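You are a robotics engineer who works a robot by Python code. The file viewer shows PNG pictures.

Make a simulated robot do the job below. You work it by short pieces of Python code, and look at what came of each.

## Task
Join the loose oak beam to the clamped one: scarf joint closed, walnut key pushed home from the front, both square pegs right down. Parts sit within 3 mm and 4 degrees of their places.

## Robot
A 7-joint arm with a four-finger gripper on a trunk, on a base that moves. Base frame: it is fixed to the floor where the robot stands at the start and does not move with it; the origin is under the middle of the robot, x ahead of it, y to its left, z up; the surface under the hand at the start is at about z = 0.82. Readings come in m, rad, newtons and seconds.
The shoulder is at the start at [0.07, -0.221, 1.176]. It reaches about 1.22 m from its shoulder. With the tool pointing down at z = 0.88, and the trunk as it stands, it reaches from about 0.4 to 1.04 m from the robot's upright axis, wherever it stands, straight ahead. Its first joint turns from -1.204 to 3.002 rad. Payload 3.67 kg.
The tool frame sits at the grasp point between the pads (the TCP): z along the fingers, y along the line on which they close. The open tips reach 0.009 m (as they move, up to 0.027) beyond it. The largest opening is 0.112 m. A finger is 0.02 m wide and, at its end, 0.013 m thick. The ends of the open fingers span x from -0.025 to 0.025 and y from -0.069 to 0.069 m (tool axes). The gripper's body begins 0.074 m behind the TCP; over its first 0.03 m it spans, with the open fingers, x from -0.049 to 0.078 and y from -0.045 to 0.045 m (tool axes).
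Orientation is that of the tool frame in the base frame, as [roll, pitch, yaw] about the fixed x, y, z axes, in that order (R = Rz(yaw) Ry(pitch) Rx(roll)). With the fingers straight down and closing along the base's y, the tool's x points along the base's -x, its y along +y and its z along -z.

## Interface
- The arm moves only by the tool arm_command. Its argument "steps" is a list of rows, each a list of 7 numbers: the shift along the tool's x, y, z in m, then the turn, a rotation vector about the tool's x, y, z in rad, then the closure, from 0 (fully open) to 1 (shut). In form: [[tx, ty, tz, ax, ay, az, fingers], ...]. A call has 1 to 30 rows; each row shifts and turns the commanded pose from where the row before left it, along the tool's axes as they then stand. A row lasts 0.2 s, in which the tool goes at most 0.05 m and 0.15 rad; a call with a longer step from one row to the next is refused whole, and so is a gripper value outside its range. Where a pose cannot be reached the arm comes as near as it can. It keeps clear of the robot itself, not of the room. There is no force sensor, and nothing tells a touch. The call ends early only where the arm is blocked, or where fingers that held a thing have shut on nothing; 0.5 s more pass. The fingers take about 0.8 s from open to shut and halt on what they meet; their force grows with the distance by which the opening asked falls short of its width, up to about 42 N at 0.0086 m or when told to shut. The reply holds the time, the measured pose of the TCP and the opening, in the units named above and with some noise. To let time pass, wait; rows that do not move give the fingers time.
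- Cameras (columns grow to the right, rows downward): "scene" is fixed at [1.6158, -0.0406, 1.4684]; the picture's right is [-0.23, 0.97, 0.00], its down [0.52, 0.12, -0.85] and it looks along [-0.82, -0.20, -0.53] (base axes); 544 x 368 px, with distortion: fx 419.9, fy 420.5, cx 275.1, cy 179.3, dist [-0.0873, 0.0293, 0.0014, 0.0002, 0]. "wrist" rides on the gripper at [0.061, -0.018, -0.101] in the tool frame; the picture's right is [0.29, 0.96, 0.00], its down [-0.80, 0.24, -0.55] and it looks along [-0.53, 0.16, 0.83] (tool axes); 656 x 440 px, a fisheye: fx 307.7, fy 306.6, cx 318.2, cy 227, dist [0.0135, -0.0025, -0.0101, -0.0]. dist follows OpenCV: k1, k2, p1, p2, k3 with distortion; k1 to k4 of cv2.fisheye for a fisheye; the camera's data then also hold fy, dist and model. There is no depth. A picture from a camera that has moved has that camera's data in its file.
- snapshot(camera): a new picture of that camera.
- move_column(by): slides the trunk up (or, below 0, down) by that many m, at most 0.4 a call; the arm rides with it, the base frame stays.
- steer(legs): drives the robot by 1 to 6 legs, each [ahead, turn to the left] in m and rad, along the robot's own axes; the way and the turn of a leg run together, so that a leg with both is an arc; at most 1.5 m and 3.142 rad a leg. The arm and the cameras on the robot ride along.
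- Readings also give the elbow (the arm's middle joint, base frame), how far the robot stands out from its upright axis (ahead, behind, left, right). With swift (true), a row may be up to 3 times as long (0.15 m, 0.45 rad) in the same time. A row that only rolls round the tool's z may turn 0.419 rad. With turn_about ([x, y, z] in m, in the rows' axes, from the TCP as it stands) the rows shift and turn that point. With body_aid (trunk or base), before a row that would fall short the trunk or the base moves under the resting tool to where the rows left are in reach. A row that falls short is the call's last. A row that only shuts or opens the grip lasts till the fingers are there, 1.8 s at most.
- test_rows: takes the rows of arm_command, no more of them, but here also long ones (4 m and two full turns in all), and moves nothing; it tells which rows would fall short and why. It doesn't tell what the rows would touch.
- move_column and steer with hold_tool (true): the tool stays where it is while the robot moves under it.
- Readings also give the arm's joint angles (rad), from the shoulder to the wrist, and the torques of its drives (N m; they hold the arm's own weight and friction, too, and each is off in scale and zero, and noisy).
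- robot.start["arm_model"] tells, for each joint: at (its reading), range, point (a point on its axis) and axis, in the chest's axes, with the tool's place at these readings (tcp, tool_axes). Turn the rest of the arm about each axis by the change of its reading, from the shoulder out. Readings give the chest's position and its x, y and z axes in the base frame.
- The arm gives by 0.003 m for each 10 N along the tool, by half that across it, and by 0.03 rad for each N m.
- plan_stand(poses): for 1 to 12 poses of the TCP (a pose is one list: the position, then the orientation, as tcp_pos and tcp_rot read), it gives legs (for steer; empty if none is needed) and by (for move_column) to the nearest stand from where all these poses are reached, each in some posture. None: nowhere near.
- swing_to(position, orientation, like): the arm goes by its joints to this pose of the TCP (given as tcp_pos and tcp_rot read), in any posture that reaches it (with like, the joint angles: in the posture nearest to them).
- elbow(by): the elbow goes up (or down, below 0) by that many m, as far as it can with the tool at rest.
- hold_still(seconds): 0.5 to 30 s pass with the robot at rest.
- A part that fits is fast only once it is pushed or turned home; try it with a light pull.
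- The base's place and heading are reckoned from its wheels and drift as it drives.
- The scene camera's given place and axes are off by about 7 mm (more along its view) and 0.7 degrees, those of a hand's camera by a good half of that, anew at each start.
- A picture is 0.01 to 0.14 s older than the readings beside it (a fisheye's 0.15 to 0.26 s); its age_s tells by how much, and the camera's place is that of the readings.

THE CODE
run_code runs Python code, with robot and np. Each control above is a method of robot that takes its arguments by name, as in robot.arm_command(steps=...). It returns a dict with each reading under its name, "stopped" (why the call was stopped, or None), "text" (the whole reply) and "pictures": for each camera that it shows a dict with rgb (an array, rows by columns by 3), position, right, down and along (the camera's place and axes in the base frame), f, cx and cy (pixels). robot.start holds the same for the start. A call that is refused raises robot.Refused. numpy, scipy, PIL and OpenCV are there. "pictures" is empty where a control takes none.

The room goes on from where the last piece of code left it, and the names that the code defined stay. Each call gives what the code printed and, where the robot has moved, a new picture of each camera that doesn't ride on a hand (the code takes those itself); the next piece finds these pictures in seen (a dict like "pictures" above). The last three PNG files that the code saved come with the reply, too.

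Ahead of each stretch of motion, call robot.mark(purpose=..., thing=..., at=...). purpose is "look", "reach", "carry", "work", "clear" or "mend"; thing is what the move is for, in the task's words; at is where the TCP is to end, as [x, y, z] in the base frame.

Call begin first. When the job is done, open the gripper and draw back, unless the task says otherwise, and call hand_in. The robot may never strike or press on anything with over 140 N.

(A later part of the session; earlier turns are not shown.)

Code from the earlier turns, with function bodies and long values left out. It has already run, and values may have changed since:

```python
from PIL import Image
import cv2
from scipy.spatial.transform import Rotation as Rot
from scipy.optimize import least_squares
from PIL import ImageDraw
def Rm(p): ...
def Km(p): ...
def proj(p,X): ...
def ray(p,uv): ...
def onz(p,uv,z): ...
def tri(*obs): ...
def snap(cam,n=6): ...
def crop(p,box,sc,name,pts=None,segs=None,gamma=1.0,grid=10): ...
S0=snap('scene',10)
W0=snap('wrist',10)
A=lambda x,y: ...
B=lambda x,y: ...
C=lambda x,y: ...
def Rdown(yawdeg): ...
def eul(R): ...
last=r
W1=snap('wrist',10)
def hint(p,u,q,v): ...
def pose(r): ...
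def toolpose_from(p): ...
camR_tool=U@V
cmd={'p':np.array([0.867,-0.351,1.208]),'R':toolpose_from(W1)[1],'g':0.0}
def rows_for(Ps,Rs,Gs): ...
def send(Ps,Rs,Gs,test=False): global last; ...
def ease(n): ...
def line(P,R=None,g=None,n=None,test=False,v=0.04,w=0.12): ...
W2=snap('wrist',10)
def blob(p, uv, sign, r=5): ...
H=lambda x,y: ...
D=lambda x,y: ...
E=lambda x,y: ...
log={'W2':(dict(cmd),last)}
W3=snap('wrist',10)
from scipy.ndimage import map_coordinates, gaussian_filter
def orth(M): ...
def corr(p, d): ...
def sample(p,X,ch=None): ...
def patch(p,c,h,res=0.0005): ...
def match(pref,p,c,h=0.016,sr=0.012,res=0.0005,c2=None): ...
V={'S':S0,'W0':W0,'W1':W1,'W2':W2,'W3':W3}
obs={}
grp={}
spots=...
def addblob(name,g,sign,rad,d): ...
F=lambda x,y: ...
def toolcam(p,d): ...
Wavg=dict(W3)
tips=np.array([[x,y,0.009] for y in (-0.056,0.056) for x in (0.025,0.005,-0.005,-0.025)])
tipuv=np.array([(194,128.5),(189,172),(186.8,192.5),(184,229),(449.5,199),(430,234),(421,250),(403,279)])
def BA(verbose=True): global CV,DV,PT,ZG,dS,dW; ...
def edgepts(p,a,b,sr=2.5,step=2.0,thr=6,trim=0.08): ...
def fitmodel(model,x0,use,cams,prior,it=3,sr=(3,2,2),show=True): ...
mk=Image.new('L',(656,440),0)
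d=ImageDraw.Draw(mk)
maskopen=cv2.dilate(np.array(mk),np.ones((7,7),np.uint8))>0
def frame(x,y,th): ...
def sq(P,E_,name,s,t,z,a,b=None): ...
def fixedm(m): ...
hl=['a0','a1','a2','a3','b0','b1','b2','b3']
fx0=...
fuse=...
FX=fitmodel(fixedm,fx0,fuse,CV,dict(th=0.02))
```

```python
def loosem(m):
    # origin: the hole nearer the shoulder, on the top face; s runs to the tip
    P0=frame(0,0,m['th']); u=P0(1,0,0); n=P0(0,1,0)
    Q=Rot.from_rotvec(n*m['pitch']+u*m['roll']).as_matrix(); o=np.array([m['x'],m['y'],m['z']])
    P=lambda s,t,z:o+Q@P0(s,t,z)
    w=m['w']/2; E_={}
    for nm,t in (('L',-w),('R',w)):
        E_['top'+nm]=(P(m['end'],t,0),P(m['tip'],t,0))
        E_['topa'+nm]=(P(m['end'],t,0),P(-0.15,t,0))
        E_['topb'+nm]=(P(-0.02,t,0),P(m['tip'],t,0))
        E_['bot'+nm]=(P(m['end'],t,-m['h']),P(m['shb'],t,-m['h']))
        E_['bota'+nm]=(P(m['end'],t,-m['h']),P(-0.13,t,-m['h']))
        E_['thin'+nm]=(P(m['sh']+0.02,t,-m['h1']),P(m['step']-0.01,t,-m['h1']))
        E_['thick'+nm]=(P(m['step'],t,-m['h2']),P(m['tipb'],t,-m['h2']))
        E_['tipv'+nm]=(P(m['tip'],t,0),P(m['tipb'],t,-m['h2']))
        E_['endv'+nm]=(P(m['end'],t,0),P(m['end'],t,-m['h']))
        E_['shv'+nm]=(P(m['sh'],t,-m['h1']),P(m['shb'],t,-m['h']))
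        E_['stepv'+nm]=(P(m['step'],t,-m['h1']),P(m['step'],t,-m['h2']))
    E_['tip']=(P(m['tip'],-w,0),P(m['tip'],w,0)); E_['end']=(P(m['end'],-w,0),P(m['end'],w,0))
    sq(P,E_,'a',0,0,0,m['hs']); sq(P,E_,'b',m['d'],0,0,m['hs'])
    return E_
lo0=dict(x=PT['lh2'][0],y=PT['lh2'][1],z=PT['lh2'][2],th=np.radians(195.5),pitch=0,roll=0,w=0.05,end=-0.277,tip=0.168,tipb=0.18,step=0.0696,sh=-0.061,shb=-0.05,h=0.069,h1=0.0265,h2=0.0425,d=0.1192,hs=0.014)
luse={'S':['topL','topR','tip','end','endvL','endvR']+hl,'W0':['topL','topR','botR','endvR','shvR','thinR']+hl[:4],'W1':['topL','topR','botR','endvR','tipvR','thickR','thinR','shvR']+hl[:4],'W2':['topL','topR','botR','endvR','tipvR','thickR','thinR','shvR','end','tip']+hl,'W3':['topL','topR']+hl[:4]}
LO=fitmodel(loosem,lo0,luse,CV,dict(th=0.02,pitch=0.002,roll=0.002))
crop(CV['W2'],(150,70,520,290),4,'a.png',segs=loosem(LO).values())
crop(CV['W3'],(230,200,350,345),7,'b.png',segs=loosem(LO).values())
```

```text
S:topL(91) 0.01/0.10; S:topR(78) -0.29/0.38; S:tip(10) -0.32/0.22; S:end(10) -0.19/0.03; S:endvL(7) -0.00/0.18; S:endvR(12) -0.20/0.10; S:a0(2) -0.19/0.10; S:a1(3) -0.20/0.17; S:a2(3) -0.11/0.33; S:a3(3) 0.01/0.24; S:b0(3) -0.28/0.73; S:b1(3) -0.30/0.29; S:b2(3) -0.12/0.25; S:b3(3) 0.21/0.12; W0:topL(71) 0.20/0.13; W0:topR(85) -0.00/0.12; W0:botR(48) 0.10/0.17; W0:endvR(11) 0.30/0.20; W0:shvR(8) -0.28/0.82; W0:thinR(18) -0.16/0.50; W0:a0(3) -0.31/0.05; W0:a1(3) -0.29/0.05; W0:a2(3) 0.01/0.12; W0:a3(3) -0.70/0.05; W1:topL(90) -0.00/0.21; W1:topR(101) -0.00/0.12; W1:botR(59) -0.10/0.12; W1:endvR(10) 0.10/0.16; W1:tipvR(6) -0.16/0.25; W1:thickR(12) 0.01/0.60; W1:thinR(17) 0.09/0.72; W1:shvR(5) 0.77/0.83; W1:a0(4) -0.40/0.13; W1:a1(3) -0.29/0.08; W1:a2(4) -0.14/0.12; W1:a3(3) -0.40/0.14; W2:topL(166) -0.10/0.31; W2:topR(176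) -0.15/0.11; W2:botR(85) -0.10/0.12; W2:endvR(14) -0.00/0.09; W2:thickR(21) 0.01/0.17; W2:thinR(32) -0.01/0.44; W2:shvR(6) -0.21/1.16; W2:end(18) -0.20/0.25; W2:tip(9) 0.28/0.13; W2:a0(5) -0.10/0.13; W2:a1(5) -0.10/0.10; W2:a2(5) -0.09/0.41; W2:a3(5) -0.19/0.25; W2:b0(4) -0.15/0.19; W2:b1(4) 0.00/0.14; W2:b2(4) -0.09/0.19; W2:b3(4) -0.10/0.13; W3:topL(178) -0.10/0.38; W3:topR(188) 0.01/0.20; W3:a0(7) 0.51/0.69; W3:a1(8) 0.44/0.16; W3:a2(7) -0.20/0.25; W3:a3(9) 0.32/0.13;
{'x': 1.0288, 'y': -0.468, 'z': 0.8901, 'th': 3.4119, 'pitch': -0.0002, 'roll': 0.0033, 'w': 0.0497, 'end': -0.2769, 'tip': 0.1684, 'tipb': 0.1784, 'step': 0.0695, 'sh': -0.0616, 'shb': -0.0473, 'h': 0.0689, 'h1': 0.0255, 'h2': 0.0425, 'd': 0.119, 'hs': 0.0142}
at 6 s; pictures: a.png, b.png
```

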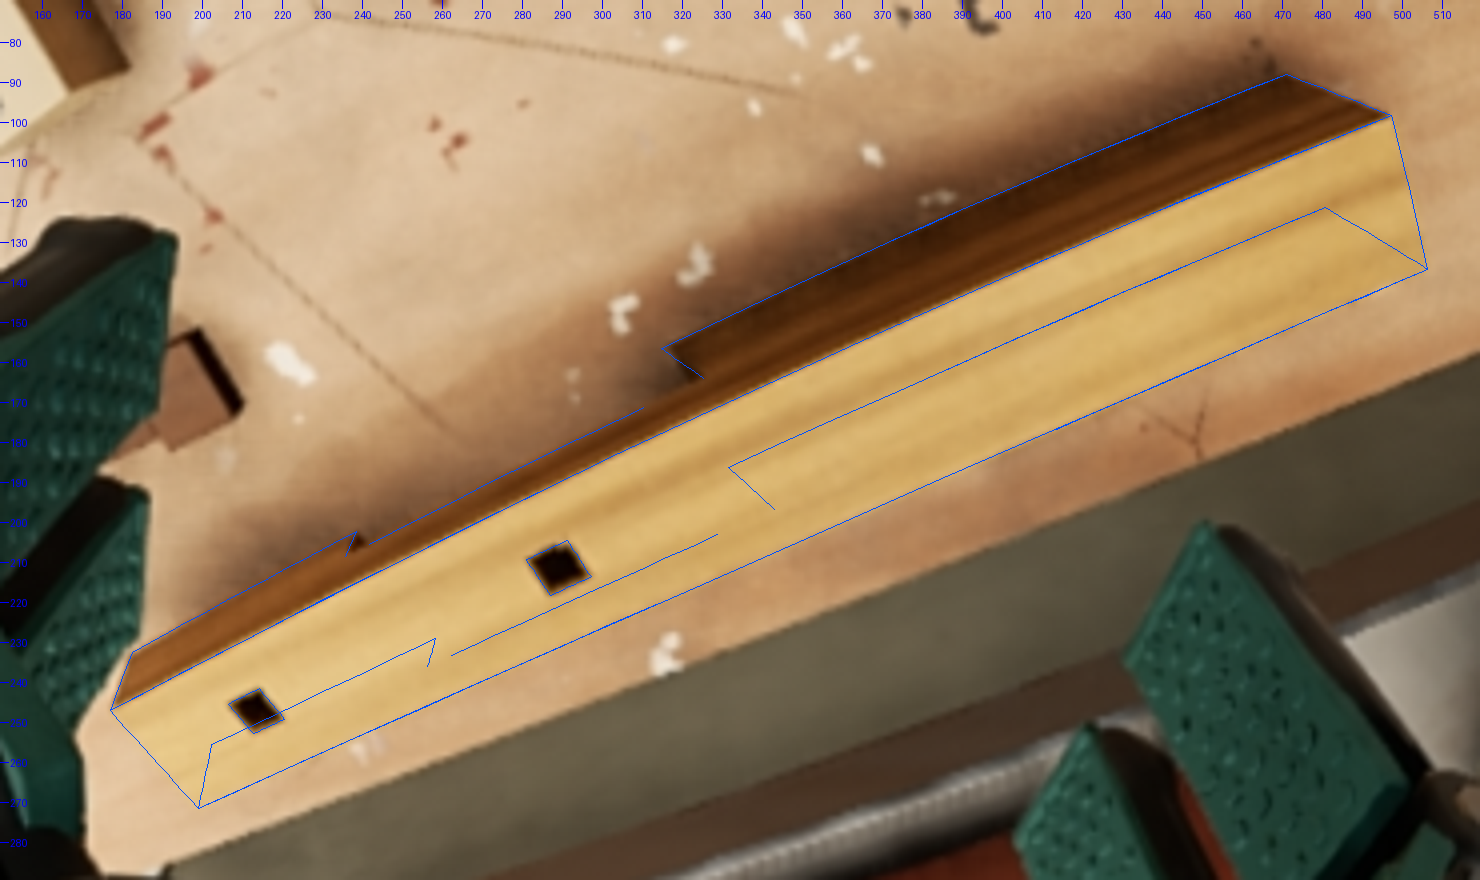

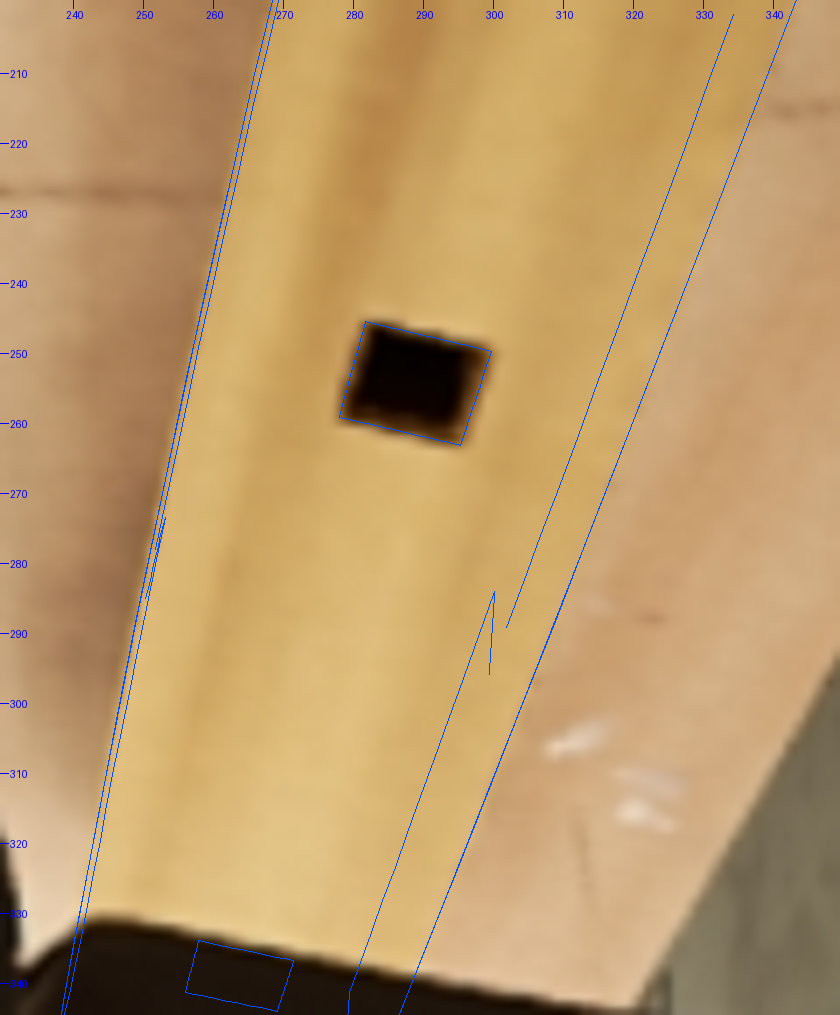

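```python
tc=toolcam(W3,dW)
for uv,y in (((135,172),-0.056),((496,265),0.056)):
    v=ray(tc,uv); print('pad top',tc['position']+v*(y-tc['position'][1])/v[1])
PL=frame(LO['x'],LO['y'],LO['th'])
G=PL(-0.087,0,0.875); yawL=-(np.degrees(LO['th'])-180)-90; print(G,yawL)
robot.mark(purpose='reach',thing='loose oak beam',at=[float(v) for v in G])
line(G,Rdown(yawL),g=0.3,n=4)
r=send([G],[cmd['R']],[1.0])
W4=snap('wrist',10); S4=snap('scene',6); log['W4']=(dict(cmd),last)
crop(corr(W4,dW),(0,0,656,440),2,'w.png',grid=50,segs=loosem(LO).values())
```

```text
pad top [ 0.0269 -0.056  -0.0379]
pad top [ 0.0256  0.056  -0.0371]
[ 1.052  -0.3842  0.875 ] -105.48591589094562
t 7.4 stopped None tcp [ 1.0501 -0.3843  0.8768] err mm [-1.9 -0.1  1.8] rot err [-0.005   0.0008 -0.0045] gap 0.0789
  q [2.114, -0.115, -0.464, 1.504, 0.656, -0.787, 1.189] tq [51.04, -1.87, -9.96, -11.02, -0.09, 0.24, -0.07] chest [0.2204, 0.0002, 1.1753]
t 8.5 stopped None tcp [ 1.0504 -0.3845  0.8769] err mm [-1.6 -0.3  1.9] rot err [-0.005   0.0008  0.0045] gap 0.0499
  q [2.114, -0.113, -0.463, 1.506, 0.654, -0.785, 1.18] tq [48.84, -3.73, -9.82, -9.68, -0.36, -0.35, 0.13] chest [0.2205, -0.0001, 1.1753]
at 9 s; pictures: scene, w.png
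```

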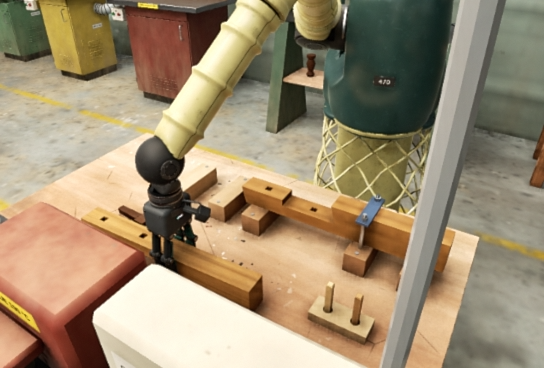

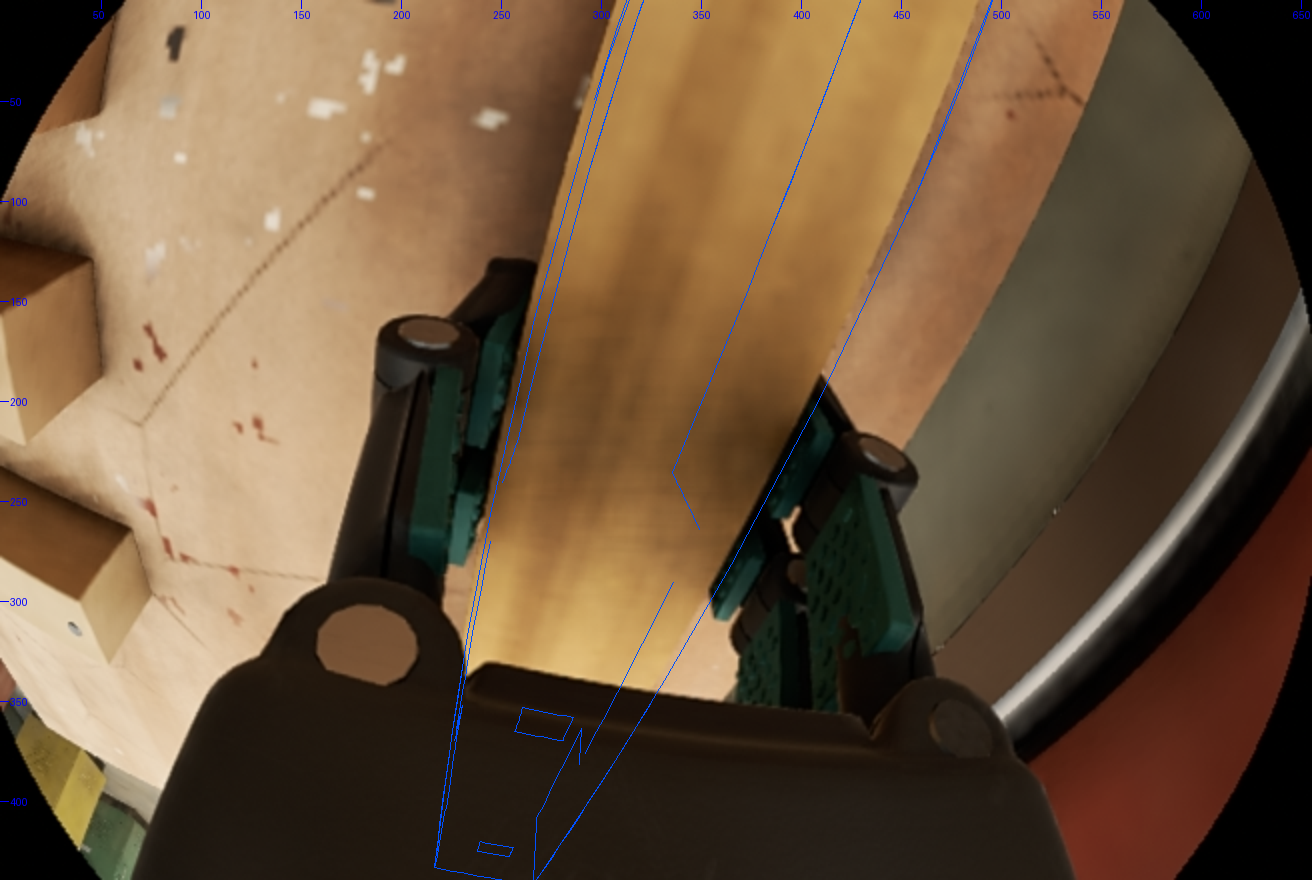

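```python
PF=frame(FX['x'],FX['y'],FX['th']); uF=PF(1,0,0)-PF(0,0,0); nF=PF(0,1,0)-PF(0,0,0)
def stz(X): d=np.array(X)-PF(0,0,0); return np.array([d@uF,d@nF,d[2]])
yawF=90-np.degrees(FX['th'])
robot.mark(purpose='carry',thing='loose oak beam',at=[float(v) for v in PF(-0.103,0,0.926)])
line(G+np.array([-0.008,0.001,0.07]),n=4)
W5=snap('wrist',10); S5=snap('scene',10); log['W5']=(dict(cmd),last)
def toolcam2(p):
    return toolcam(p,dW)
def tp(p):
    R=orth(Rm(p))@camR_tool.T; return p['position']-R@np.array([0.062,-0.0187,-0.1002]),R
print(tp(W4)[0],tp(W5)[0])
shape={k:1e-5 for k in LO}
def fitbeam(init,cams,use,sr=(4,2.5,2),**pr):
    m=dict(LO); m.update(init); q=dict(shape); q.update(x=0.005,y=0.005,z=0.005,th=0.02,pitch=0.03,roll=0.01); q.update(pr)
    return fitmodel(loosem,m,use,cams,q,sr=sr)
d=tp(W5)[0]-tp(W4)[0]
cams={'S':corr(S5,dS),'W':corr(W5,dW)}
m5=fitbeam(dict(x=LO['x']+d[0]-0.002,y=LO['y']+d[1],z=LO['z']+d[2]),cams,{'S':['topaL','topaR','topbL','topbR','tip','end','endvL','endvR','botaL','thickL','tipvL']+hl,'W':['topL','topR']})
crop(cams['S'],(50,150,290,310),6,'a.png',segs=loosem(m5).values())
```

```text
t 10.5 stopped None tcp [ 1.0432 -0.3822  0.9452] err mm [-0.8  1.   0.2] rot err [-0.0011 -0.0003  0.0035] gap 0.0499
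  q [2.21, -0.143, -0.49, 1.543, 0.637, -0.86, 1.183] tq [54.94, -2.46, -12.25, -14.28, -0.29, 0.13, -0.02] chest [0.221, -0.0006, 1.1753]
[ 1.0504 -0.3848  0.8759] [ 1.0425 -0.3823  0.9456]
S:topaL(31) -0.32/0.07; S:topaR(29) -0.09/0.15; S:topbL(33) -0.21/0.06; S:topbR(32) 0.01/0.35; S:tip(10) -0.30/0.04; S:end(11) -0.00/0.11; S:endvL(13) -0.00/0.42; S:endvR(13) -0.30/0.14; S:botaL(31) -0.08/0.10; S:thickL(18) -0.39/0.09; S:tipvL(7) 0.19/0.20; S:a0(2) -0.30/0.10; S:a1(3) -0.20/0.14; S:a2(2) -0.45/0.15; S:a3(3) 0.00/0.25; S:b0(3) -0.10/0.21; S:b1(3) -0.30/0.25; S:b2(2) -0.41/0.20; S:b3(3) 0.10/0.21; W:topL(129) 0.02/0.37; W:topR(111) 0.26/0.49;
{'x': 1.0194, 'y': -0.4657, 'z': 0.9585, 'th': 3.4123, 'pitch': -0.0029, 'roll': -0.0118, 'w': 0.0497, 'end': -0.2769, 'tip': 0.1684, 'tipb': 0.1784, 'step': 0.0695, 'sh': -0.0616, 'shb': -0.0473, 'h': 0.0689, 'h1': 0.0255, 'h2': 0.0425, 'd': 0.119, 'hs': 0.0142}
at 10 s; pictures: scene, a.png
```

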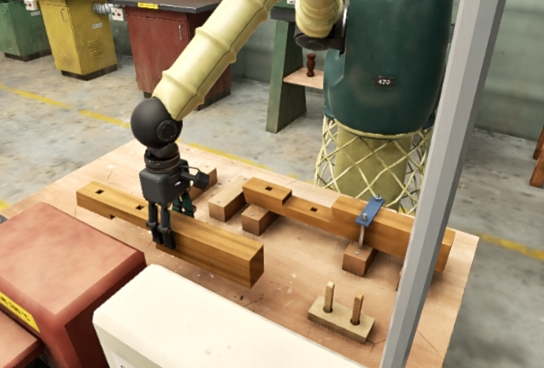

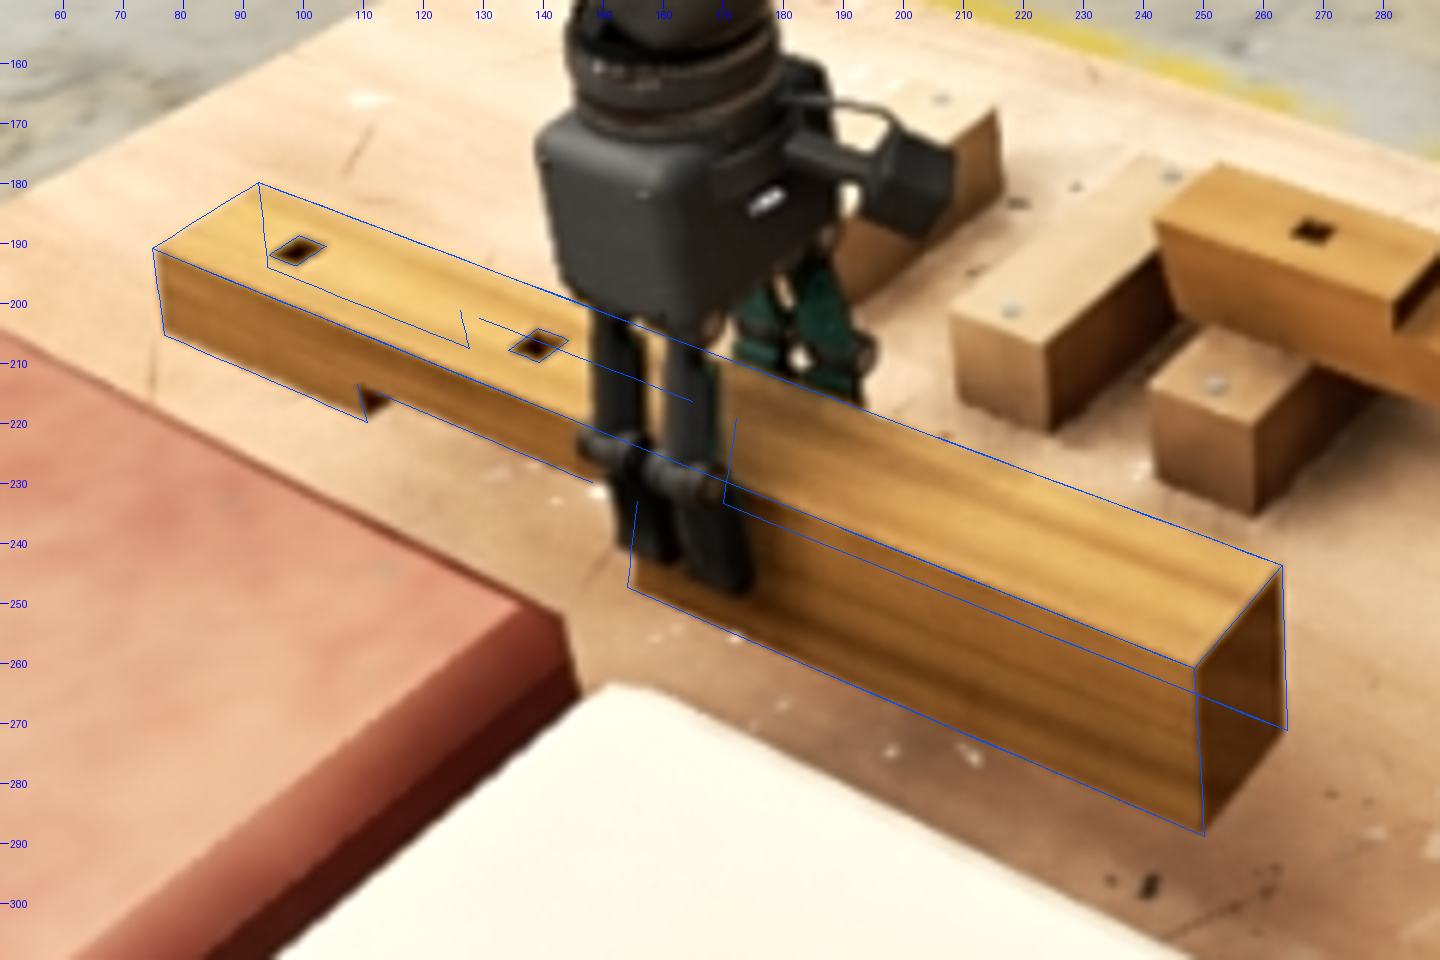

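```python
sm=lambda t:(lambda k:3*k*k-2*k**3)(np.clip(t,0,1))
N=29; i=np.arange(1,N+1)
wv=np.minimum(1,np.minimum(np.maximum(i-1,0)/8,(N+1-i)/5)); ya=np.cumsum(wv)/wv.sum()
print('max turn',np.radians(yawF-yawL)/wv.sum())
Pa=cmd['p'].copy(); Pb=PF(-0.103,0,0.99)
Ps=[];Rs=[]
for k,y in zip(i,ya):
    P=Pa+(Pb-Pa)*sm(k/17); P[2]=Pa[2]+(1.035-Pa[2])*sm(k/7)+(Pb[2]-1.035)*sm((k-22)/7)
    R=Rdown(yawL+(yawF-yawL)*y); Ps.append(P); Rs.append(R)
    print(k,stz(P),'tip',stz(P-0.267*R[:,0])[:2],'end',stz(P+0.19*R[:,0])[:2])
print('machine',stz([1.218,-0.33,1]),'pegs',stz(PT['peg1']),stz(PT['peg2']))
send(Ps,Rs,[1.0]*N,test=True)
```

```text
max turn 0.13793683867840872
1 [-0.067   0.2484  0.95  ] tip [-0.3338  0.2586] end [0.1229 0.2412]
2 [-0.068   0.2413  0.9628] tip [-0.3346  0.2561] end [0.1217 0.2308]
3 [-0.0696  0.2303  0.9804] tip [-0.3356  0.2542] end [0.1196 0.2132]
4 [-0.0717  0.2158  0.9996] tip [-0.3361  0.2534] end [0.1164 0.189 ]
5 [-0.0742  0.1986  1.0172] tip [-0.3353  0.2544] end [0.1116 0.1589]
6 [-0.077   0.1792  1.03  ] tip [-0.3324  0.2573] end [0.1047 0.1237]
7 [-0.0801  0.1583  1.035 ] tip [-0.326   0.2623] end [0.0949 0.0843]
8 [-0.0832  0.1365  1.035 ] tip [-0.3148  0.2694] end [0.0816 0.042 ]
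9 [-0.0864  0.1144  1.035 ] tip [-0.2976  0.2778] end [ 0.0638 -0.0019]
10 [-0.0896  0.0926  1.035 ] tip [-0.2762  0.2835] end [ 0.0432 -0.0433]
11 [-0.0926  0.0717  1.035 ] tip [-0.2512  0.2865] end [ 0.0203 -0.0811]
12 [-0.0954  0.0524  1.035 ] tip [-0.223   0.2869] end [-0.0046 -0.1145]
13 [-0.0979  0.0351  1.035 ] tip [-0.192  0.285] end [-0.0309 -0.1427]
14 [-0.1     0.0207  1.035 ] tip [-0.1589  0.2811] end [-0.0581 -0.1646]
15 [-0.1016  0.0096  1.035 ] tip [-0.1241  0.2757] end [-0.0856 -0.1797]
16 [-0.1026  0.0025  1.035 ] tip [-0.0884  0.2691] end [-0.1128 -0.1872]
17 [-0.103  0.     1.035] tip [-0.0522  0.2621] end [-0.1391 -0.1865]
18 [-0.103  0.     1.035] tip [-0.0166  0.2526] end [-0.1645 -0.1798]
19 [-0.103  0.     1.035] tip [0.0173 0.2384] end [-0.1886 -0.1696]
20 [-0.103  0.     1.035] tip [0.0489 0.2196] end [-0.2111 -0.1562]
21 [-0.103  0.     1.035] tip [0.0777 0.1966] end [-0.2316 -0.1399]
22 [-0.103  0.     1.035] tip [0.103  0.1699] end [-0.2496 -0.1209]
23 [-0.103   0.      1.0325] tip [0.1244 0.14  ] end [-0.2648 -0.0996]
24 [-0.103   0.      1.0261] tip [0.1415 0.1074] end [-0.277  -0.0764]
25 [-0.103   0.      1.0173] tip [0.1539 0.0727] end [-0.2858 -0.0518]
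26 [-0.103   0.      1.0077] tip [0.1604 0.044 ] end [-0.2904 -0.0313]
27 [-0.103   0.      0.9989] tip [0.1631 0.0221] end [-0.2923 -0.0157]
28 [-0.103   0.      0.9925] tip [0.1639 0.0074] end [-0.2929 -0.0052]
29 [-0.103  0.     0.99 ] tip [ 0.164 -0.   ] end [-0.293  0.   ]
machine [0.0368 0.4006 1.    ] pegs [0.2484 0.1974 0.9099] [0.3026 0.1975 0.91  ]
every row is in reach
at 10 s; pictures: scene
```

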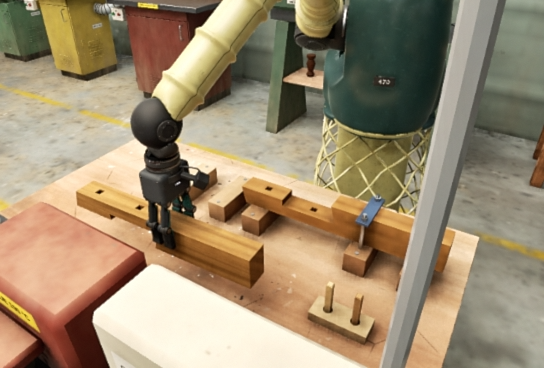

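```python
send(Ps,Rs,[1.0]*N)
W6=snap('wrist',10); S6=snap('scene',10); log['W6']=(dict(cmd),last)
print(stz(tp(W6)[0]))
cams={'S':corr(S6,dS),'W':corr(W6,dW)}
h=PF(-0.016,0,1.003)
suse=['topaL','topaR','topbL','topbR','tip','end','endvR','botaR','thickR','tipvR','tipvL','thinR']+hl
m6=fitbeam(dict(x=h[0],y=h[1],z=h[2],th=FX['th']),cams,{'S':suse,'W':['topL','topR']})
print(stz([m6['x'],m6['y'],m6['z']]),m6['th']-FX['th'])
crop(cams['S'],(160,90,380,250),6,'a.png',segs=loosem(m6).values())
crop(cams['W'],(0,0,656,440),2,'w.png',grid=50,segs=[loosem(m6)[k] for k in ('topL','topR')],pts=[PT[k] for k in PT])
```

```text
t 16.6 stopped None tcp [ 0.7919 -0.3404  0.9897] err mm [-2.   1.3 -0.3] rot err [-0.0018  0.001  -0.0119] gap 0.0499
  q [2.723, 0.358, -0.061, 2.208, -0.597, -0.555, -0.937] tq [34.25, -14.87, 5.07, -11.72, -0.11, 0.2, -0.03] chest [0.2209, 0.0012, 1.176]
[-0.1009 -0.0024  0.9905]
S:topaL(19) -0.27/0.11; S:topaR(20) 0.10/0.09; S:topbL(37) -0.18/0.34; S:topbR(40) -0.01/0.10; S:tip(7) -0.05/0.08; S:end(6) -0.16/0.22; S:endvR(12) 0.06/0.09; S:botaR(23) 0.21/0.15; S:thickR(23) 0.10/0.12; S:tipvR(8) 0.23/0.11; S:tipvL(9) -0.11/0.24; S:thinR(19) -0.15/0.40; S:a0(2) -0.77/0.15; S:a1(3) 0.08/0.23; S:a2(3) -0.34/0.68; S:a3(3) 0.03/0.46; S:b0(2) -0.73/0.10; S:b1(3) -0.07/0.19; S:b2(3) -0.04/0.16; S:b3(3) 0.17/0.16; W:topL(2) 1.36/0.86; W:topR(39) -0.05/0.98;
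{'x': 0.821, 'y': -0.2586, 'z': 1.0026, 'th': 0.3228, 'pitch': -0.0062, 'roll': 0.0053, 'w': 0.0497, 'end': -0.2769, 'tip': 0.1684, 'tipb': 0.1784, 'step': 0.0695, 'sh': -0.0616, 'shb': -0.0473, 'h': 0.0689, 'h1': 0.0255, 'h2': 0.0425, 'd': 0.119, 'hs': 0.0142}
[-0.0156  0.0006  1.0026] 0.014526895713023125
at 17 s; pictures: scene, a.png, w.png
```

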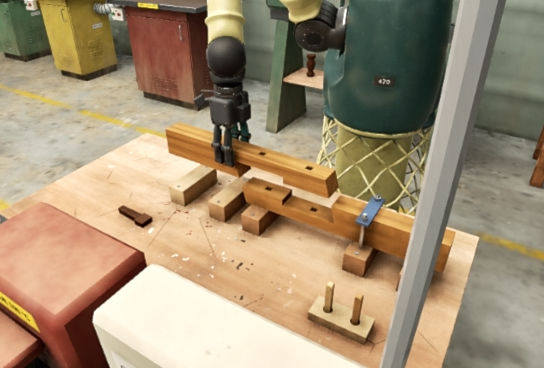

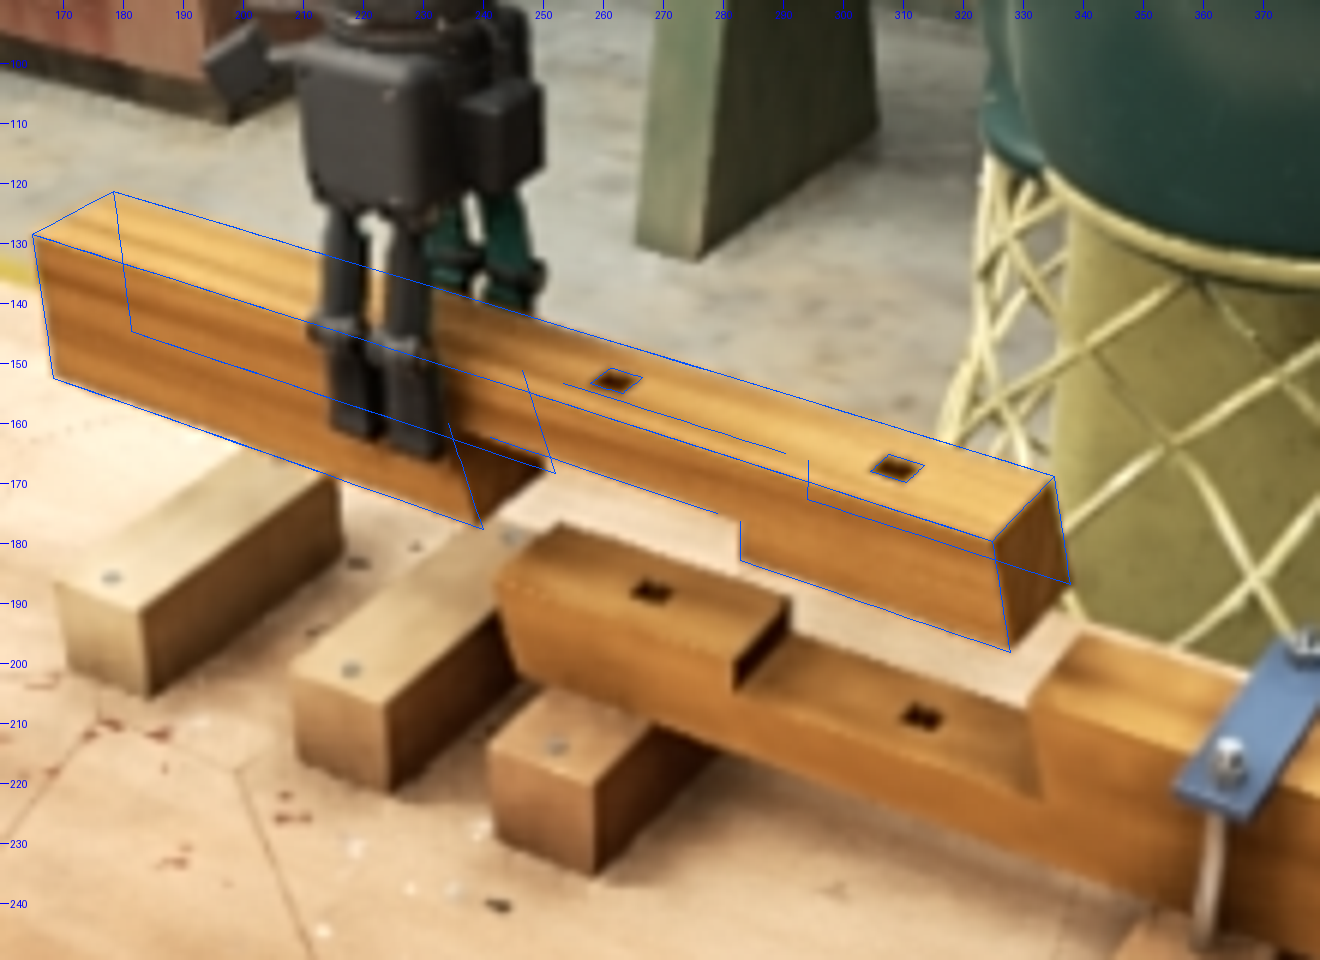

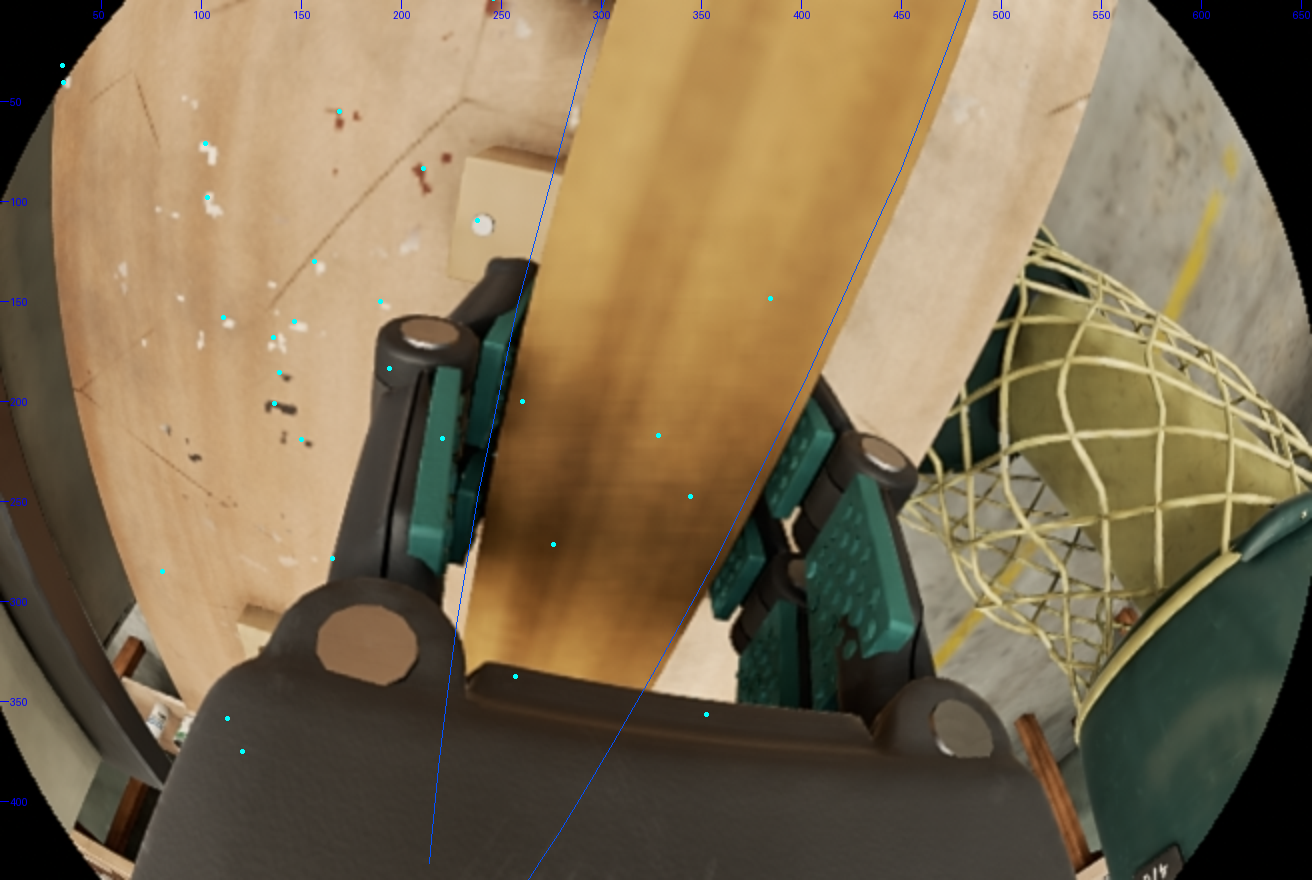

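```python
def addview(k,p,blobs=(),thr=0.8,mask=None):
    V[k]=p; c=corr(p,dW); cnt=0
    for n in obs:
        if grp[n]!='table': continue
        uv=proj(c,PT[n])[0]
        if not(8<uv[0]<648 and 8<uv[1]<432) or np.hypot(uv[0]-318,uv[1]-227)>318: continue
        if mask is not None and mask[int(uv[1]),int(uv[0])]: continue
        ref=CV['W1']; X=onz(ref,obs[n]['W1'],ZG['table'])
        v,m=match(ref,c,X,sr=0.005)
        if m>thr: obs[n][k]=v; cnt+=1
    for n in blobs:
        uv=proj(c,PT[n])[0]; dist=np.linalg.norm(PT[n]-c['position'])
        obs[n][k]=blob(p,uv,1,p['f']*0.004/dist+4); cnt+=1
    print(k,cnt,'points')
addview('W4',W4); addview('W5',W5); addview('W6',W6,['scr1'])
BA(False)
for k in ('W0','W1','W2','W3'): CV[k]['mask']=maskopen
FX=fitmodel(fixedm,FX,fuse,CV,dict(th=0.02),show=False)
LO=fitmodel(loosem,LO,luse,CV,dict(th=0.02,pitch=0.002,roll=0.002),show=False)
PF=frame(FX['x'],FX['y'],FX['th']); uF=PF(1,0,0)-PF(0,0,0); nF=PF(0,1,0)-PF(0,0,0)
cams={'S':corr(S6,dS),'W':CV['W6']}
pk=('x','y','z','th','pitch','roll')
m6=fitbeam({k:m6[k] for k in pk},cams,{'S':suse+['stepvR','shvR'],'W':['topL','topR']},sr=(5,3,2),step=0.002,shb=0.002,sh=0.002,tipb=0.002)
print(stz([m6['x'],m6['y'],m6['z']]),m6['th']-FX['th'])
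```

```text
W4 8 points
W5 7 points
Traceback (most recent call last):
  File "code18", line 16, in <module>
    addview('W4',W4); addview('W5',W5); addview('W6',W6,['scr1'])
                                        ~~~~~~~^^^^^^^^^^^^^^^^^^
  File "code18", line 14, in addview
    obs[n][k]=blob(p,uv,1,p['f']*0.004/dist+4); cnt+=1
              ~~~~^^^^^^^^^^^^^^^^^^^^^^^^^^^^
  File "code8", line 13, in blob
    ys,xs=np.mgrid[max(0,y0-R):min(g.shape[0],y0+R+1),max(0,x0-R):min(g.shape[1],x0+R+1)]
          ~~~~~~~~^^^^^^^^^^^^^^^^^^^^^^^^^^^^^^^^^^^^^^^^^^^^^^^^^^^^^^^^^^^^^^^^^^^^^^^
ValueError: negative dimensions are not allowed
at 17 s; pictures: none, as the robot has not moved
```

```python
def screw(p,uv,r):
    a=p['rgb'].astype(float); q=dict(p); g=np.clip(255*a[...,2]/(a[...,0]+1),0,255); q['rgb']=np.stack([g]*3,2)
    return blob(q,uv,1,r)
obs['scr1']['W6']=screw(W6,H(482,224),10); print(obs['scr1']['W6'])
BA(False)
for k in ('W0','W1','W2','W3'): CV[k]['mask']=maskopen
FX=fitmodel(fixedm,FX,fuse,CV,dict(th=0.02),show=False)
LO=fitmodel(loosem,LO,luse,CV,dict(th=0.02,pitch=0.002,roll=0.002),show=False)
PF=frame(FX['x'],FX['y'],FX['th']); uF=PF(1,0,0)-PF(0,0,0); nF=PF(0,1,0)-PF(0,0,0)
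cams={'S':corr(S6,dS),'W':CV['W6']}
pk=('x','y','z','th','pitch','roll')
m6=fitbeam({k:m6[k] for k in pk},cams,{'S':suse+['stepvR','shvR'],'W':['topL','topR']},sr=(5,3,2),step=0.002,shb=0.002,sh=0.002,tipb=0.002)
print(stz([m6['x'],m6['y'],m6['z']]),m6['th']-FX['th'])
```

```text
[240.8278 112.1588]
dS [-0.001   0.0105 -0.0021 -0.0048  0.0033  0.0018] [0.0029 0.0025 0.0025 0.0024 0.0031 0.0024]
dW [ 0.0022 -0.0008 -0.0062 -0.0008  0.0032  0.0047] [0.0005 0.0004 0.0007 0.0017 0.0022 0.0027]
['lt', 'peg', 'scr', 'table'] [0.8885 0.909  0.8708 0.8199] [0.001  0.0011 0.001  0.001 ]
W0 [-0.001   0.003   0.0047 -0.0015  0.0013  0.0012]
W1 [ 0.0005 -0.     -0.0002 -0.0022  0.001   0.0008]
W2 [-0.0004 -0.0009  0.0007  0.0025  0.0086 -0.0069]
W3 [ 0.0013  0.0001 -0.     -0.0009 -0.0003  0.0001]
W4 [-0.0001 -0.0003 -0.0004  0.0008 -0.0001 -0.0001]
W5 [-0.0001  0.0001  0.0006  0.0001  0.001  -0.0002]
W6 [ 0.0005  0.0003 -0.0041  0.0003 -0.0051  0.0074]
tips 1.4832377321438912
S 26 rms 0.16 []
W0 30 rms 0.16 []
W1 31 rms 0.18 [('scr1', array([0.4, 1. ]))]
W2 25 rms 0.25 [('scr1', array([1.4, 0.2]))]
W3 14 rms 0.14 []
W4 8 rms 0.06 []
W5 7 rms 0.08 []
W6 11 rms 35.63 [('scr1', array([  38.6, -162.6]))]
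{'x': 0.8256, 'y': -0.2426, 'th': 0.3093, 'w': 0.0498, 'tip': -0.0612, 'tipb': -0.0502, 'step': 0.0497, 'sh': 0.1689, 'shb': 0.1814, 'zh': 0.9117, 'zl': 0.8957, 'zt': 0.9387, 'zb': 0.8697, 'd': 0.1192, 'hs': 0.0138, 't1': 0.0002, 't2': 0.0003}
{'x': 1.0295, 'y': -0.468, 'z': 0.8891, 'th': 3.4131, 'pitch': -0.0003, 'roll': 0.004, 'w': 0.0498, 'end': -0.2778, 'tip': 0.1688, 'tipb': 0.1788, 'step': 0.0695, 'sh': -0.0628, 'shb': -0.0472, 'h': 0.0694, 'h1': 0.0255, 'h2': 0.0427, 'd': 0.1193, 'hs': 0.0142}
S:topaL(19) -0.32/0.11; S:topaR(20) -0.07/0.08; S:topbL(37) -0.07/0.36; S:topbR(39) -0.01/0.08; S:tip(7) 0.23/0.09; S:end(5) -0.36/0.30; S:endvR(12) -0.22/0.09; S:botaR(23) 0.17/0.16; S:thickR(24) 0.24/0.12; S:tipvR(8) 0.29/0.10; S:tipvL(9) -0.16/0.09; S:thinR(20) -0.16/0.33; S:a0(2) -0.70/0.20; S:a1(3) 0.12/0.24; S:a2(3) -0.39/0.68; S:a3(3) -0.02/0.41; S:b0(3) -0.57/0.16; S:b1(3) 0.14/0.20; S:b2(3) -0.01/0.13; S:b3(3) 0.06/0.12; S:stepvR(3) -0.00/0.00; S:shvR(7) -0.05/0.32; W:topL(4) 1.68/0.59; W:topR(122) -0.15/0.57;
{'x': 0.8202, 'y': -0.2581, 'z': 1.0012, 'th': 0.3282, 'pitch': -0.004, 'roll': -0.0002, 'w': 0.0498, 'end': -0.2778, 'tip': 0.1688, 'tipb': 0.1807, 'step': 0.0693, 'sh': -0.0662, 'shb': -0.0495, 'h': 0.0694, 'h1': 0.0255, 'h2': 0.0427, 'd': 0.1193, 'hs': 0.0142}
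[-0.0164 -0.0005  1.0012] 0.01890525775224311
at 17 s; pictures: none, as the robot has not moved
```

```python
obs['scr2']['W6']=obs['scr1'].pop('W6')
W6b=snap('wrist',10); S6b=snap('scene',10)
print(W6b['position'],W6['position'],W6b['along'],W6['along'],screw(W6b,H(482,224),10))
BA(False)
for k in ('W0','W1','W2','W3'): CV[k]['mask']=maskopen
FX=fitmodel(fixedm,FX,fuse,CV,dict(th=0.02),show=False)
LO=fitmodel(loosem,LO,luse,CV,dict(th=0.02,pitch=0.002,roll=0.002),show=False)
LO.update(tipb=0.1805,shb=-0.0497,sh=-0.0615,step=0.0694,h1=0.0265)
PF=frame(FX['x'],FX['y'],FX['th']); uF=PF(1,0,0)-PF(0,0,0); nF=PF(0,1,0)-PF(0,0,0)
cams={'S':corr(S6b,dS),'W':CV['W6']}
suse=suse+['stepvR','shvR']
for use in ({'S':suse},{'S':suse,'W':['topL','topR']}):
    m6=fitbeam({k:m6[k] for k in pk},cams,use,sr=(5,3,2))
    print(stz([m6['x'],m6['y'],m6['z']]),m6['th']-FX['th'])
```

```text
[ 0.7905 -0.4036  1.0908] [ 0.7905 -0.4036  1.0908] [ 0.0137  0.5522 -0.8336] [ 0.0137  0.5522 -0.8336] [240.8291 112.1589]
dS [-0.0004  0.01   -0.002  -0.0047  0.003   0.0021] [0.0028 0.0024 0.0025 0.0024 0.003  0.0024]
dW [ 0.0019 -0.001  -0.0066 -0.0017  0.0037  0.0047] [0.0004 0.0004 0.0007 0.0017 0.0021 0.0026]
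['lt', 'peg', 'scr', 'table'] [0.8889 0.9096 0.871  0.8204] [0.001 0.001 0.001 0.001]
W0 [-0.0007  0.0024  0.0041 -0.002   0.0012  0.0016]
W1 [ 0.0007 -0.     -0.0007 -0.0019  0.0013  0.0012]
W2 [-0.0003 -0.0007  0.0004  0.0032  0.0082 -0.0064]
W3 [ 0.0011  0.0002 -0.0002 -0.001  -0.0004  0.    ]
W4 [-0.0002 -0.0003 -0.0005  0.0006 -0.0006 -0.0003]
W5 [-0.0002  0.0001  0.0006 -0.0001  0.0005 -0.0002]
W6 [-0.0002 -0.0003 -0.0007  0.0007 -0.0076  0.0056]
tips 1.2543391359226348
S 26 rms 0.15 []
W0 30 rms 0.13 []
W1 31 rms 0.11 []
W2 25 rms 0.13 []
W3 14 rms 0.14 []
W4 8 rms 0.04 []
W5 7 rms 0.07 []
W6 11 rms 0.1 []
{'x': 0.8252, 'y': -0.2425, 'th': 0.3094, 'w': 0.0499, 'tip': -0.0612, 'tipb': -0.0501, 'step': 0.0497, 'sh': 0.169, 'shb': 0.1817, 'zh': 0.9121, 'zl': 0.8961, 'zt': 0.9393, 'zb': 0.87, 'd': 0.1194, 'hs': 0.0138, 't1': 0.0002, 't2': 0.0004}
{'x': 1.0291, 'y': -0.4678, 'z': 0.8896, 'th': 3.4133, 'pitch': -0.0004, 'roll': 0.0049, 'w': 0.0498, 'end': -0.2778, 'tip': 0.1688, 'tipb': 0.1789, 'step': 0.0695, 'sh': -0.0629, 'shb': -0.0469, 'h': 0.0693, 'h1': 0.0255, 'h2': 0.0428, 'd': 0.1193, 'hs': 0.0142}
S:topaL(19) -0.13/0.11; S:topaR(20) -0.03/0.09; S:topbL(36) -0.01/0.21; S:topbR(39) -0.10/0.08; S:tip(7) 0.12/0.06; S:end(5) -0.14/0.34; S:endvR(12) 0.10/0.11; S:botaR(23) 0.19/0.15; S:thickR(24) 0.11/0.10; S:tipvR(8) 0.13/0.09; S:tipvL(9) 0.02/0.12; S:thinR(19) 0.19/0.36; S:a0(2) -0.66/0.15; S:a1(3) 0.04/0.24; S:a2(3) -0.39/0.68; S:a3(3) 0.06/0.46; S:b0(2) -0.60/0.10; S:b1(3) 0.02/0.20; S:b2(3) 0.00/0.17; S:b3(3) 0.17/0.16; S:stepvR(3) -0.15/0.05; S:shvR(7) -0.35/0.62;
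{'x': 0.8167, 'y': -0.2586, 'z': 0.9998, 'th': 0.3196, 'pitch': -0.0096, 'roll': -0.0028, 'w': 0.0498, 'end': -0.2778, 'tip': 0.1688, 'tipb': 0.1805, 'step': 0.0694, 'sh': -0.0615, 'shb': -0.0497, 'h': 0.0693, 'h1': 0.0265, 'h2': 0.0428, 'd': 0.1193, 'hs': 0.0142}
[-0.0179 -0.0032  0.9998] 0.01011264029337866
S:topaL(18) 0.08/0.11; S:topaR(20) -0.10/0.07; S:topbL(37) 0.28/0.22; S:topbR(39) -0.10/0.08; S:tip(7) 0.10/0.13; S:end(6) -0.75/0.95; S:endvR(12) -0.21/0.18; S:botaR(23) 0.48/0.16; S:thickR(24) 0.39/0.12; S:tipvR(8) 0.38/0.07; S:tipvL(9) -0.00/0.10; S:thinR(19) 0.29/0.36; S:a0(3) -0.71/0.59; S:a1(3) -0.09/0.21; S:a2(3) -0.49/0.68; S:a3(3) 0.19/0.34; S:b0(2) -0.51/0.10; S:b1(3) -0.00/0.21; S:b2(3) -0.10/0.16; S:b3(3) 0.20/0.17; S:stepvR(3) -0.01/0.05; S:shvR(7) -0.20/0.59; W:topL(137) -0.63/0.72; W:topR(30) 0.73/0.98;
{'x': 0.819, 'y': -0.2579, 'z': 1.0008, 'th': 0.3292, 'pitch': -0.0028, 'roll': -0.0238, 'w': 0.0498, 'end': -0.2778, 'tip': 0.1688, 'tipb': 0.1805, 'step': 0.0694, 'sh': -0.0615, 'shb': -0.0497, 'h': 0.0693, 'h1': 0.0265, 'h2': 0.0428, 'd': 0.1193, 'hs': 0.0142}
[-0.0165 -0.0012  1.0008] 0.019725105569656787
at 17 s; pictures: none, as the robot has not moved
```

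```python
def go(P,R=None,g=None,n=None,rest=1,v=0.04,w=0.12):
    P=np.array(P,float); R=cmd['R'] if R is None else R; g=cmd['g'] if g is None else g
    rv=Rot.from_matrix(R@cmd['R'].T).as_rotvec()
    if n is None: n=int(max(2,np.ceil(np.linalg.norm(P-cmd['p'])/v*1.02),np.ceil(np.linalg.norm(rv)/w*1.02)))
    s=list(ease(n))+[1.0]*rest
    return send([cmd['p']+(P-cmd['p'])*k for k in s],[Rot.from_rotvec(rv*k).as_matrix()@cmd['R'] for k in s],[cmd['g']+(g-cmd['g'])*k for k in s])
Z=np.array([0,0,1.])
go(cmd['p']+0.001*uF+0.0025*nF-0.0575*Z,n=7,rest=2)
W7=snap('wrist',10); S7=snap('scene',10); log['W7']=(dict(cmd),last)
print(stz(tp(W7)[0]))
def locate(p,screws=(),mask=None,thr=0.8,extra=()):
    c=corr(p,dW); Xs=[];U=[]
    for n in obs:
        if grp[n]!='table': continue
        uv=proj(c,PT[n])[0]
        if not(8<uv[0]<648 and 8<uv[1]<432) or np.hypot(uv[0]-318,uv[1]-227)>318: continue
        if mask is not None and mask[int(uv[1]),int(uv[0])]: continue
        ref=CV['W1']; X=onz(ref,obs[n]['W1'],ZG['table'])
        v,m=match(ref,c,X,sr=0.005)
        if m>thr: Xs.append(PT[n]);U.append(v)
    for n in screws:
        uv=proj(c,PT[n])[0]; dist=np.linalg.norm(PT[n]-c['position']); Xs.append(PT[n]); U.append(screw(p,uv,p['f']*0.004/dist+4))
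    for X,u in extra: Xs.append(X);U.append(u)
    s=least_squares(lambda d:np.concatenate([((proj(corr(p,dW+d),Xs)-U)/0.3).ravel(),d/np.array([.0006]*3+[.002]*3)]),np.zeros(6),loss='soft_l1',f_scale=2,x_scale=0.001)
    c=corr(p,dW+s.x); print('locate',len(Xs),s.x,'max err',np.abs(proj(c,Xs)-U).max().round(2)); 
    if mask is not None: c['mask']=mask
    return c
cams={'S':corr(S7,dS),'W':locate(W7,['scr2'])}
h=PF(-0.016,0,0.943)
suse2=['topaL','topaR','topbL','topbR','tip','end','endvR','botaR']+hl
for use in ({'S':suse2},{'S':suse2,'W':['topL','topR']}):
    m7=fitbeam(dict(x=h[0],y=h[1],z=h[2],th=FX['th']),cams,use,sr=(5,3,2))
    print(stz([m7['x'],m7['y'],m7['z']]),m7['th']-FX['th'])
crop(cams['S'],(160,110,380,260),6,'a.png')
crop(cams['W'],(0,0,656,440),2,'w.png',grid=50,segs=[loosem(m7)[k] for k in ('topL','topR')],pts=[PT[k] for k in PT])
```

```text
t 18.4 stopped None tcp [ 0.7934 -0.3401  0.9348] err mm [-3.1  1.4  2.3] rot err [-0.0002  0.0028 -0.0019] gap 0.0499
  q [2.608, 0.337, -0.072, 2.206, -0.628, -0.438, -0.918] tq [36.32, -12.6, 4.33, -9.42, -0.16, 0.13, -0.06] chest [0.2206, 0.0012, 1.176]
[-0.1012 -0.0005  0.9345]
locate 12 [-0.0021 -0.      0.0003  0.0001  0.0002 -0.0013] max err 0.23
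S:topaL(9) 0.09/0.46; S:topaR(20) -0.04/0.09; S:topbL(37) -0.07/0.32; S:topbR(39) -0.01/0.10; S:tip(7) 0.05/0.62; S:end(7) 0.05/0.23; S:endvR(11) 0.02/0.09; S:botaR(20) -0.06/0.23; S:a0(3) -0.38/0.25; S:a1(3) -0.02/0.08; S:a2(2) -0.06/0.05; S:a3(2) -0.12/0.05; S:b0(3) -0.31/0.25; S:b1(3) -0.18/0.16; S:b2(3) -0.18/0.17; S:b3(3) 0.18/0.10;
{'x': 0.8215, 'y': -0.2573, 'z': 0.9464, 'th': 0.318, 'pitch': -0.0058, 'roll': -0.0002, 'w': 0.0498, 'end': -0.2778, 'tip': 0.1688, 'tipb': 0.1805, 'step': 0.0694, 'sh': -0.0615, 'shb': -0.0497, 'h': 0.0693, 'h1': 0.0265, 'h2': 0.0428, 'd': 0.1193, 'hs': 0.0142}
[-0.0152  0.001   0.9464] 0.008592457310371893
S:topaL(11) 0.14/0.47; S:topaR(20) 0.13/0.07; S:topbL(38) -0.01/0.30; S:topbR(39) -0.03/0.11; S:tip(7) -0.06/0.59; S:end(7) -0.04/0.24; S:endvR(11) 0.21/0.09; S:botaR(21) 0.14/0.68; S:a0(3) -0.31/0.25; S:a1(3) -0.09/0.08; S:a2(2) -0.13/0.05; S:a3(2) -0.11/0.10; S:b0(3) -0.33/0.25; S:b1(3) -0.27/0.16; S:b2(3) -0.16/0.17; S:b3(3) 0.37/0.08; W:topL(134) -0.10/0.25; W:topR(112) 0.10/0.48;
{'x': 0.8227, 'y': -0.2569, 'z': 0.947, 'th': 0.3166, 'pitch': -0.0051, 'roll': -0.0053, 'w': 0.0498, 'end': -0.2778, 'tip': 0.1688, 'tipb': 0.1805, 'step': 0.0694, 'sh': -0.0615, 'shb': -0.0497, 'h': 0.0693, 'h1': 0.0265, 'h2': 0.0428, 'd': 0.1193, 'hs': 0.0142}
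[-0.0145  0.002   0.947 ] 0.007120000170896923
at 18 s; pictures: scene, a.png, w.png
```

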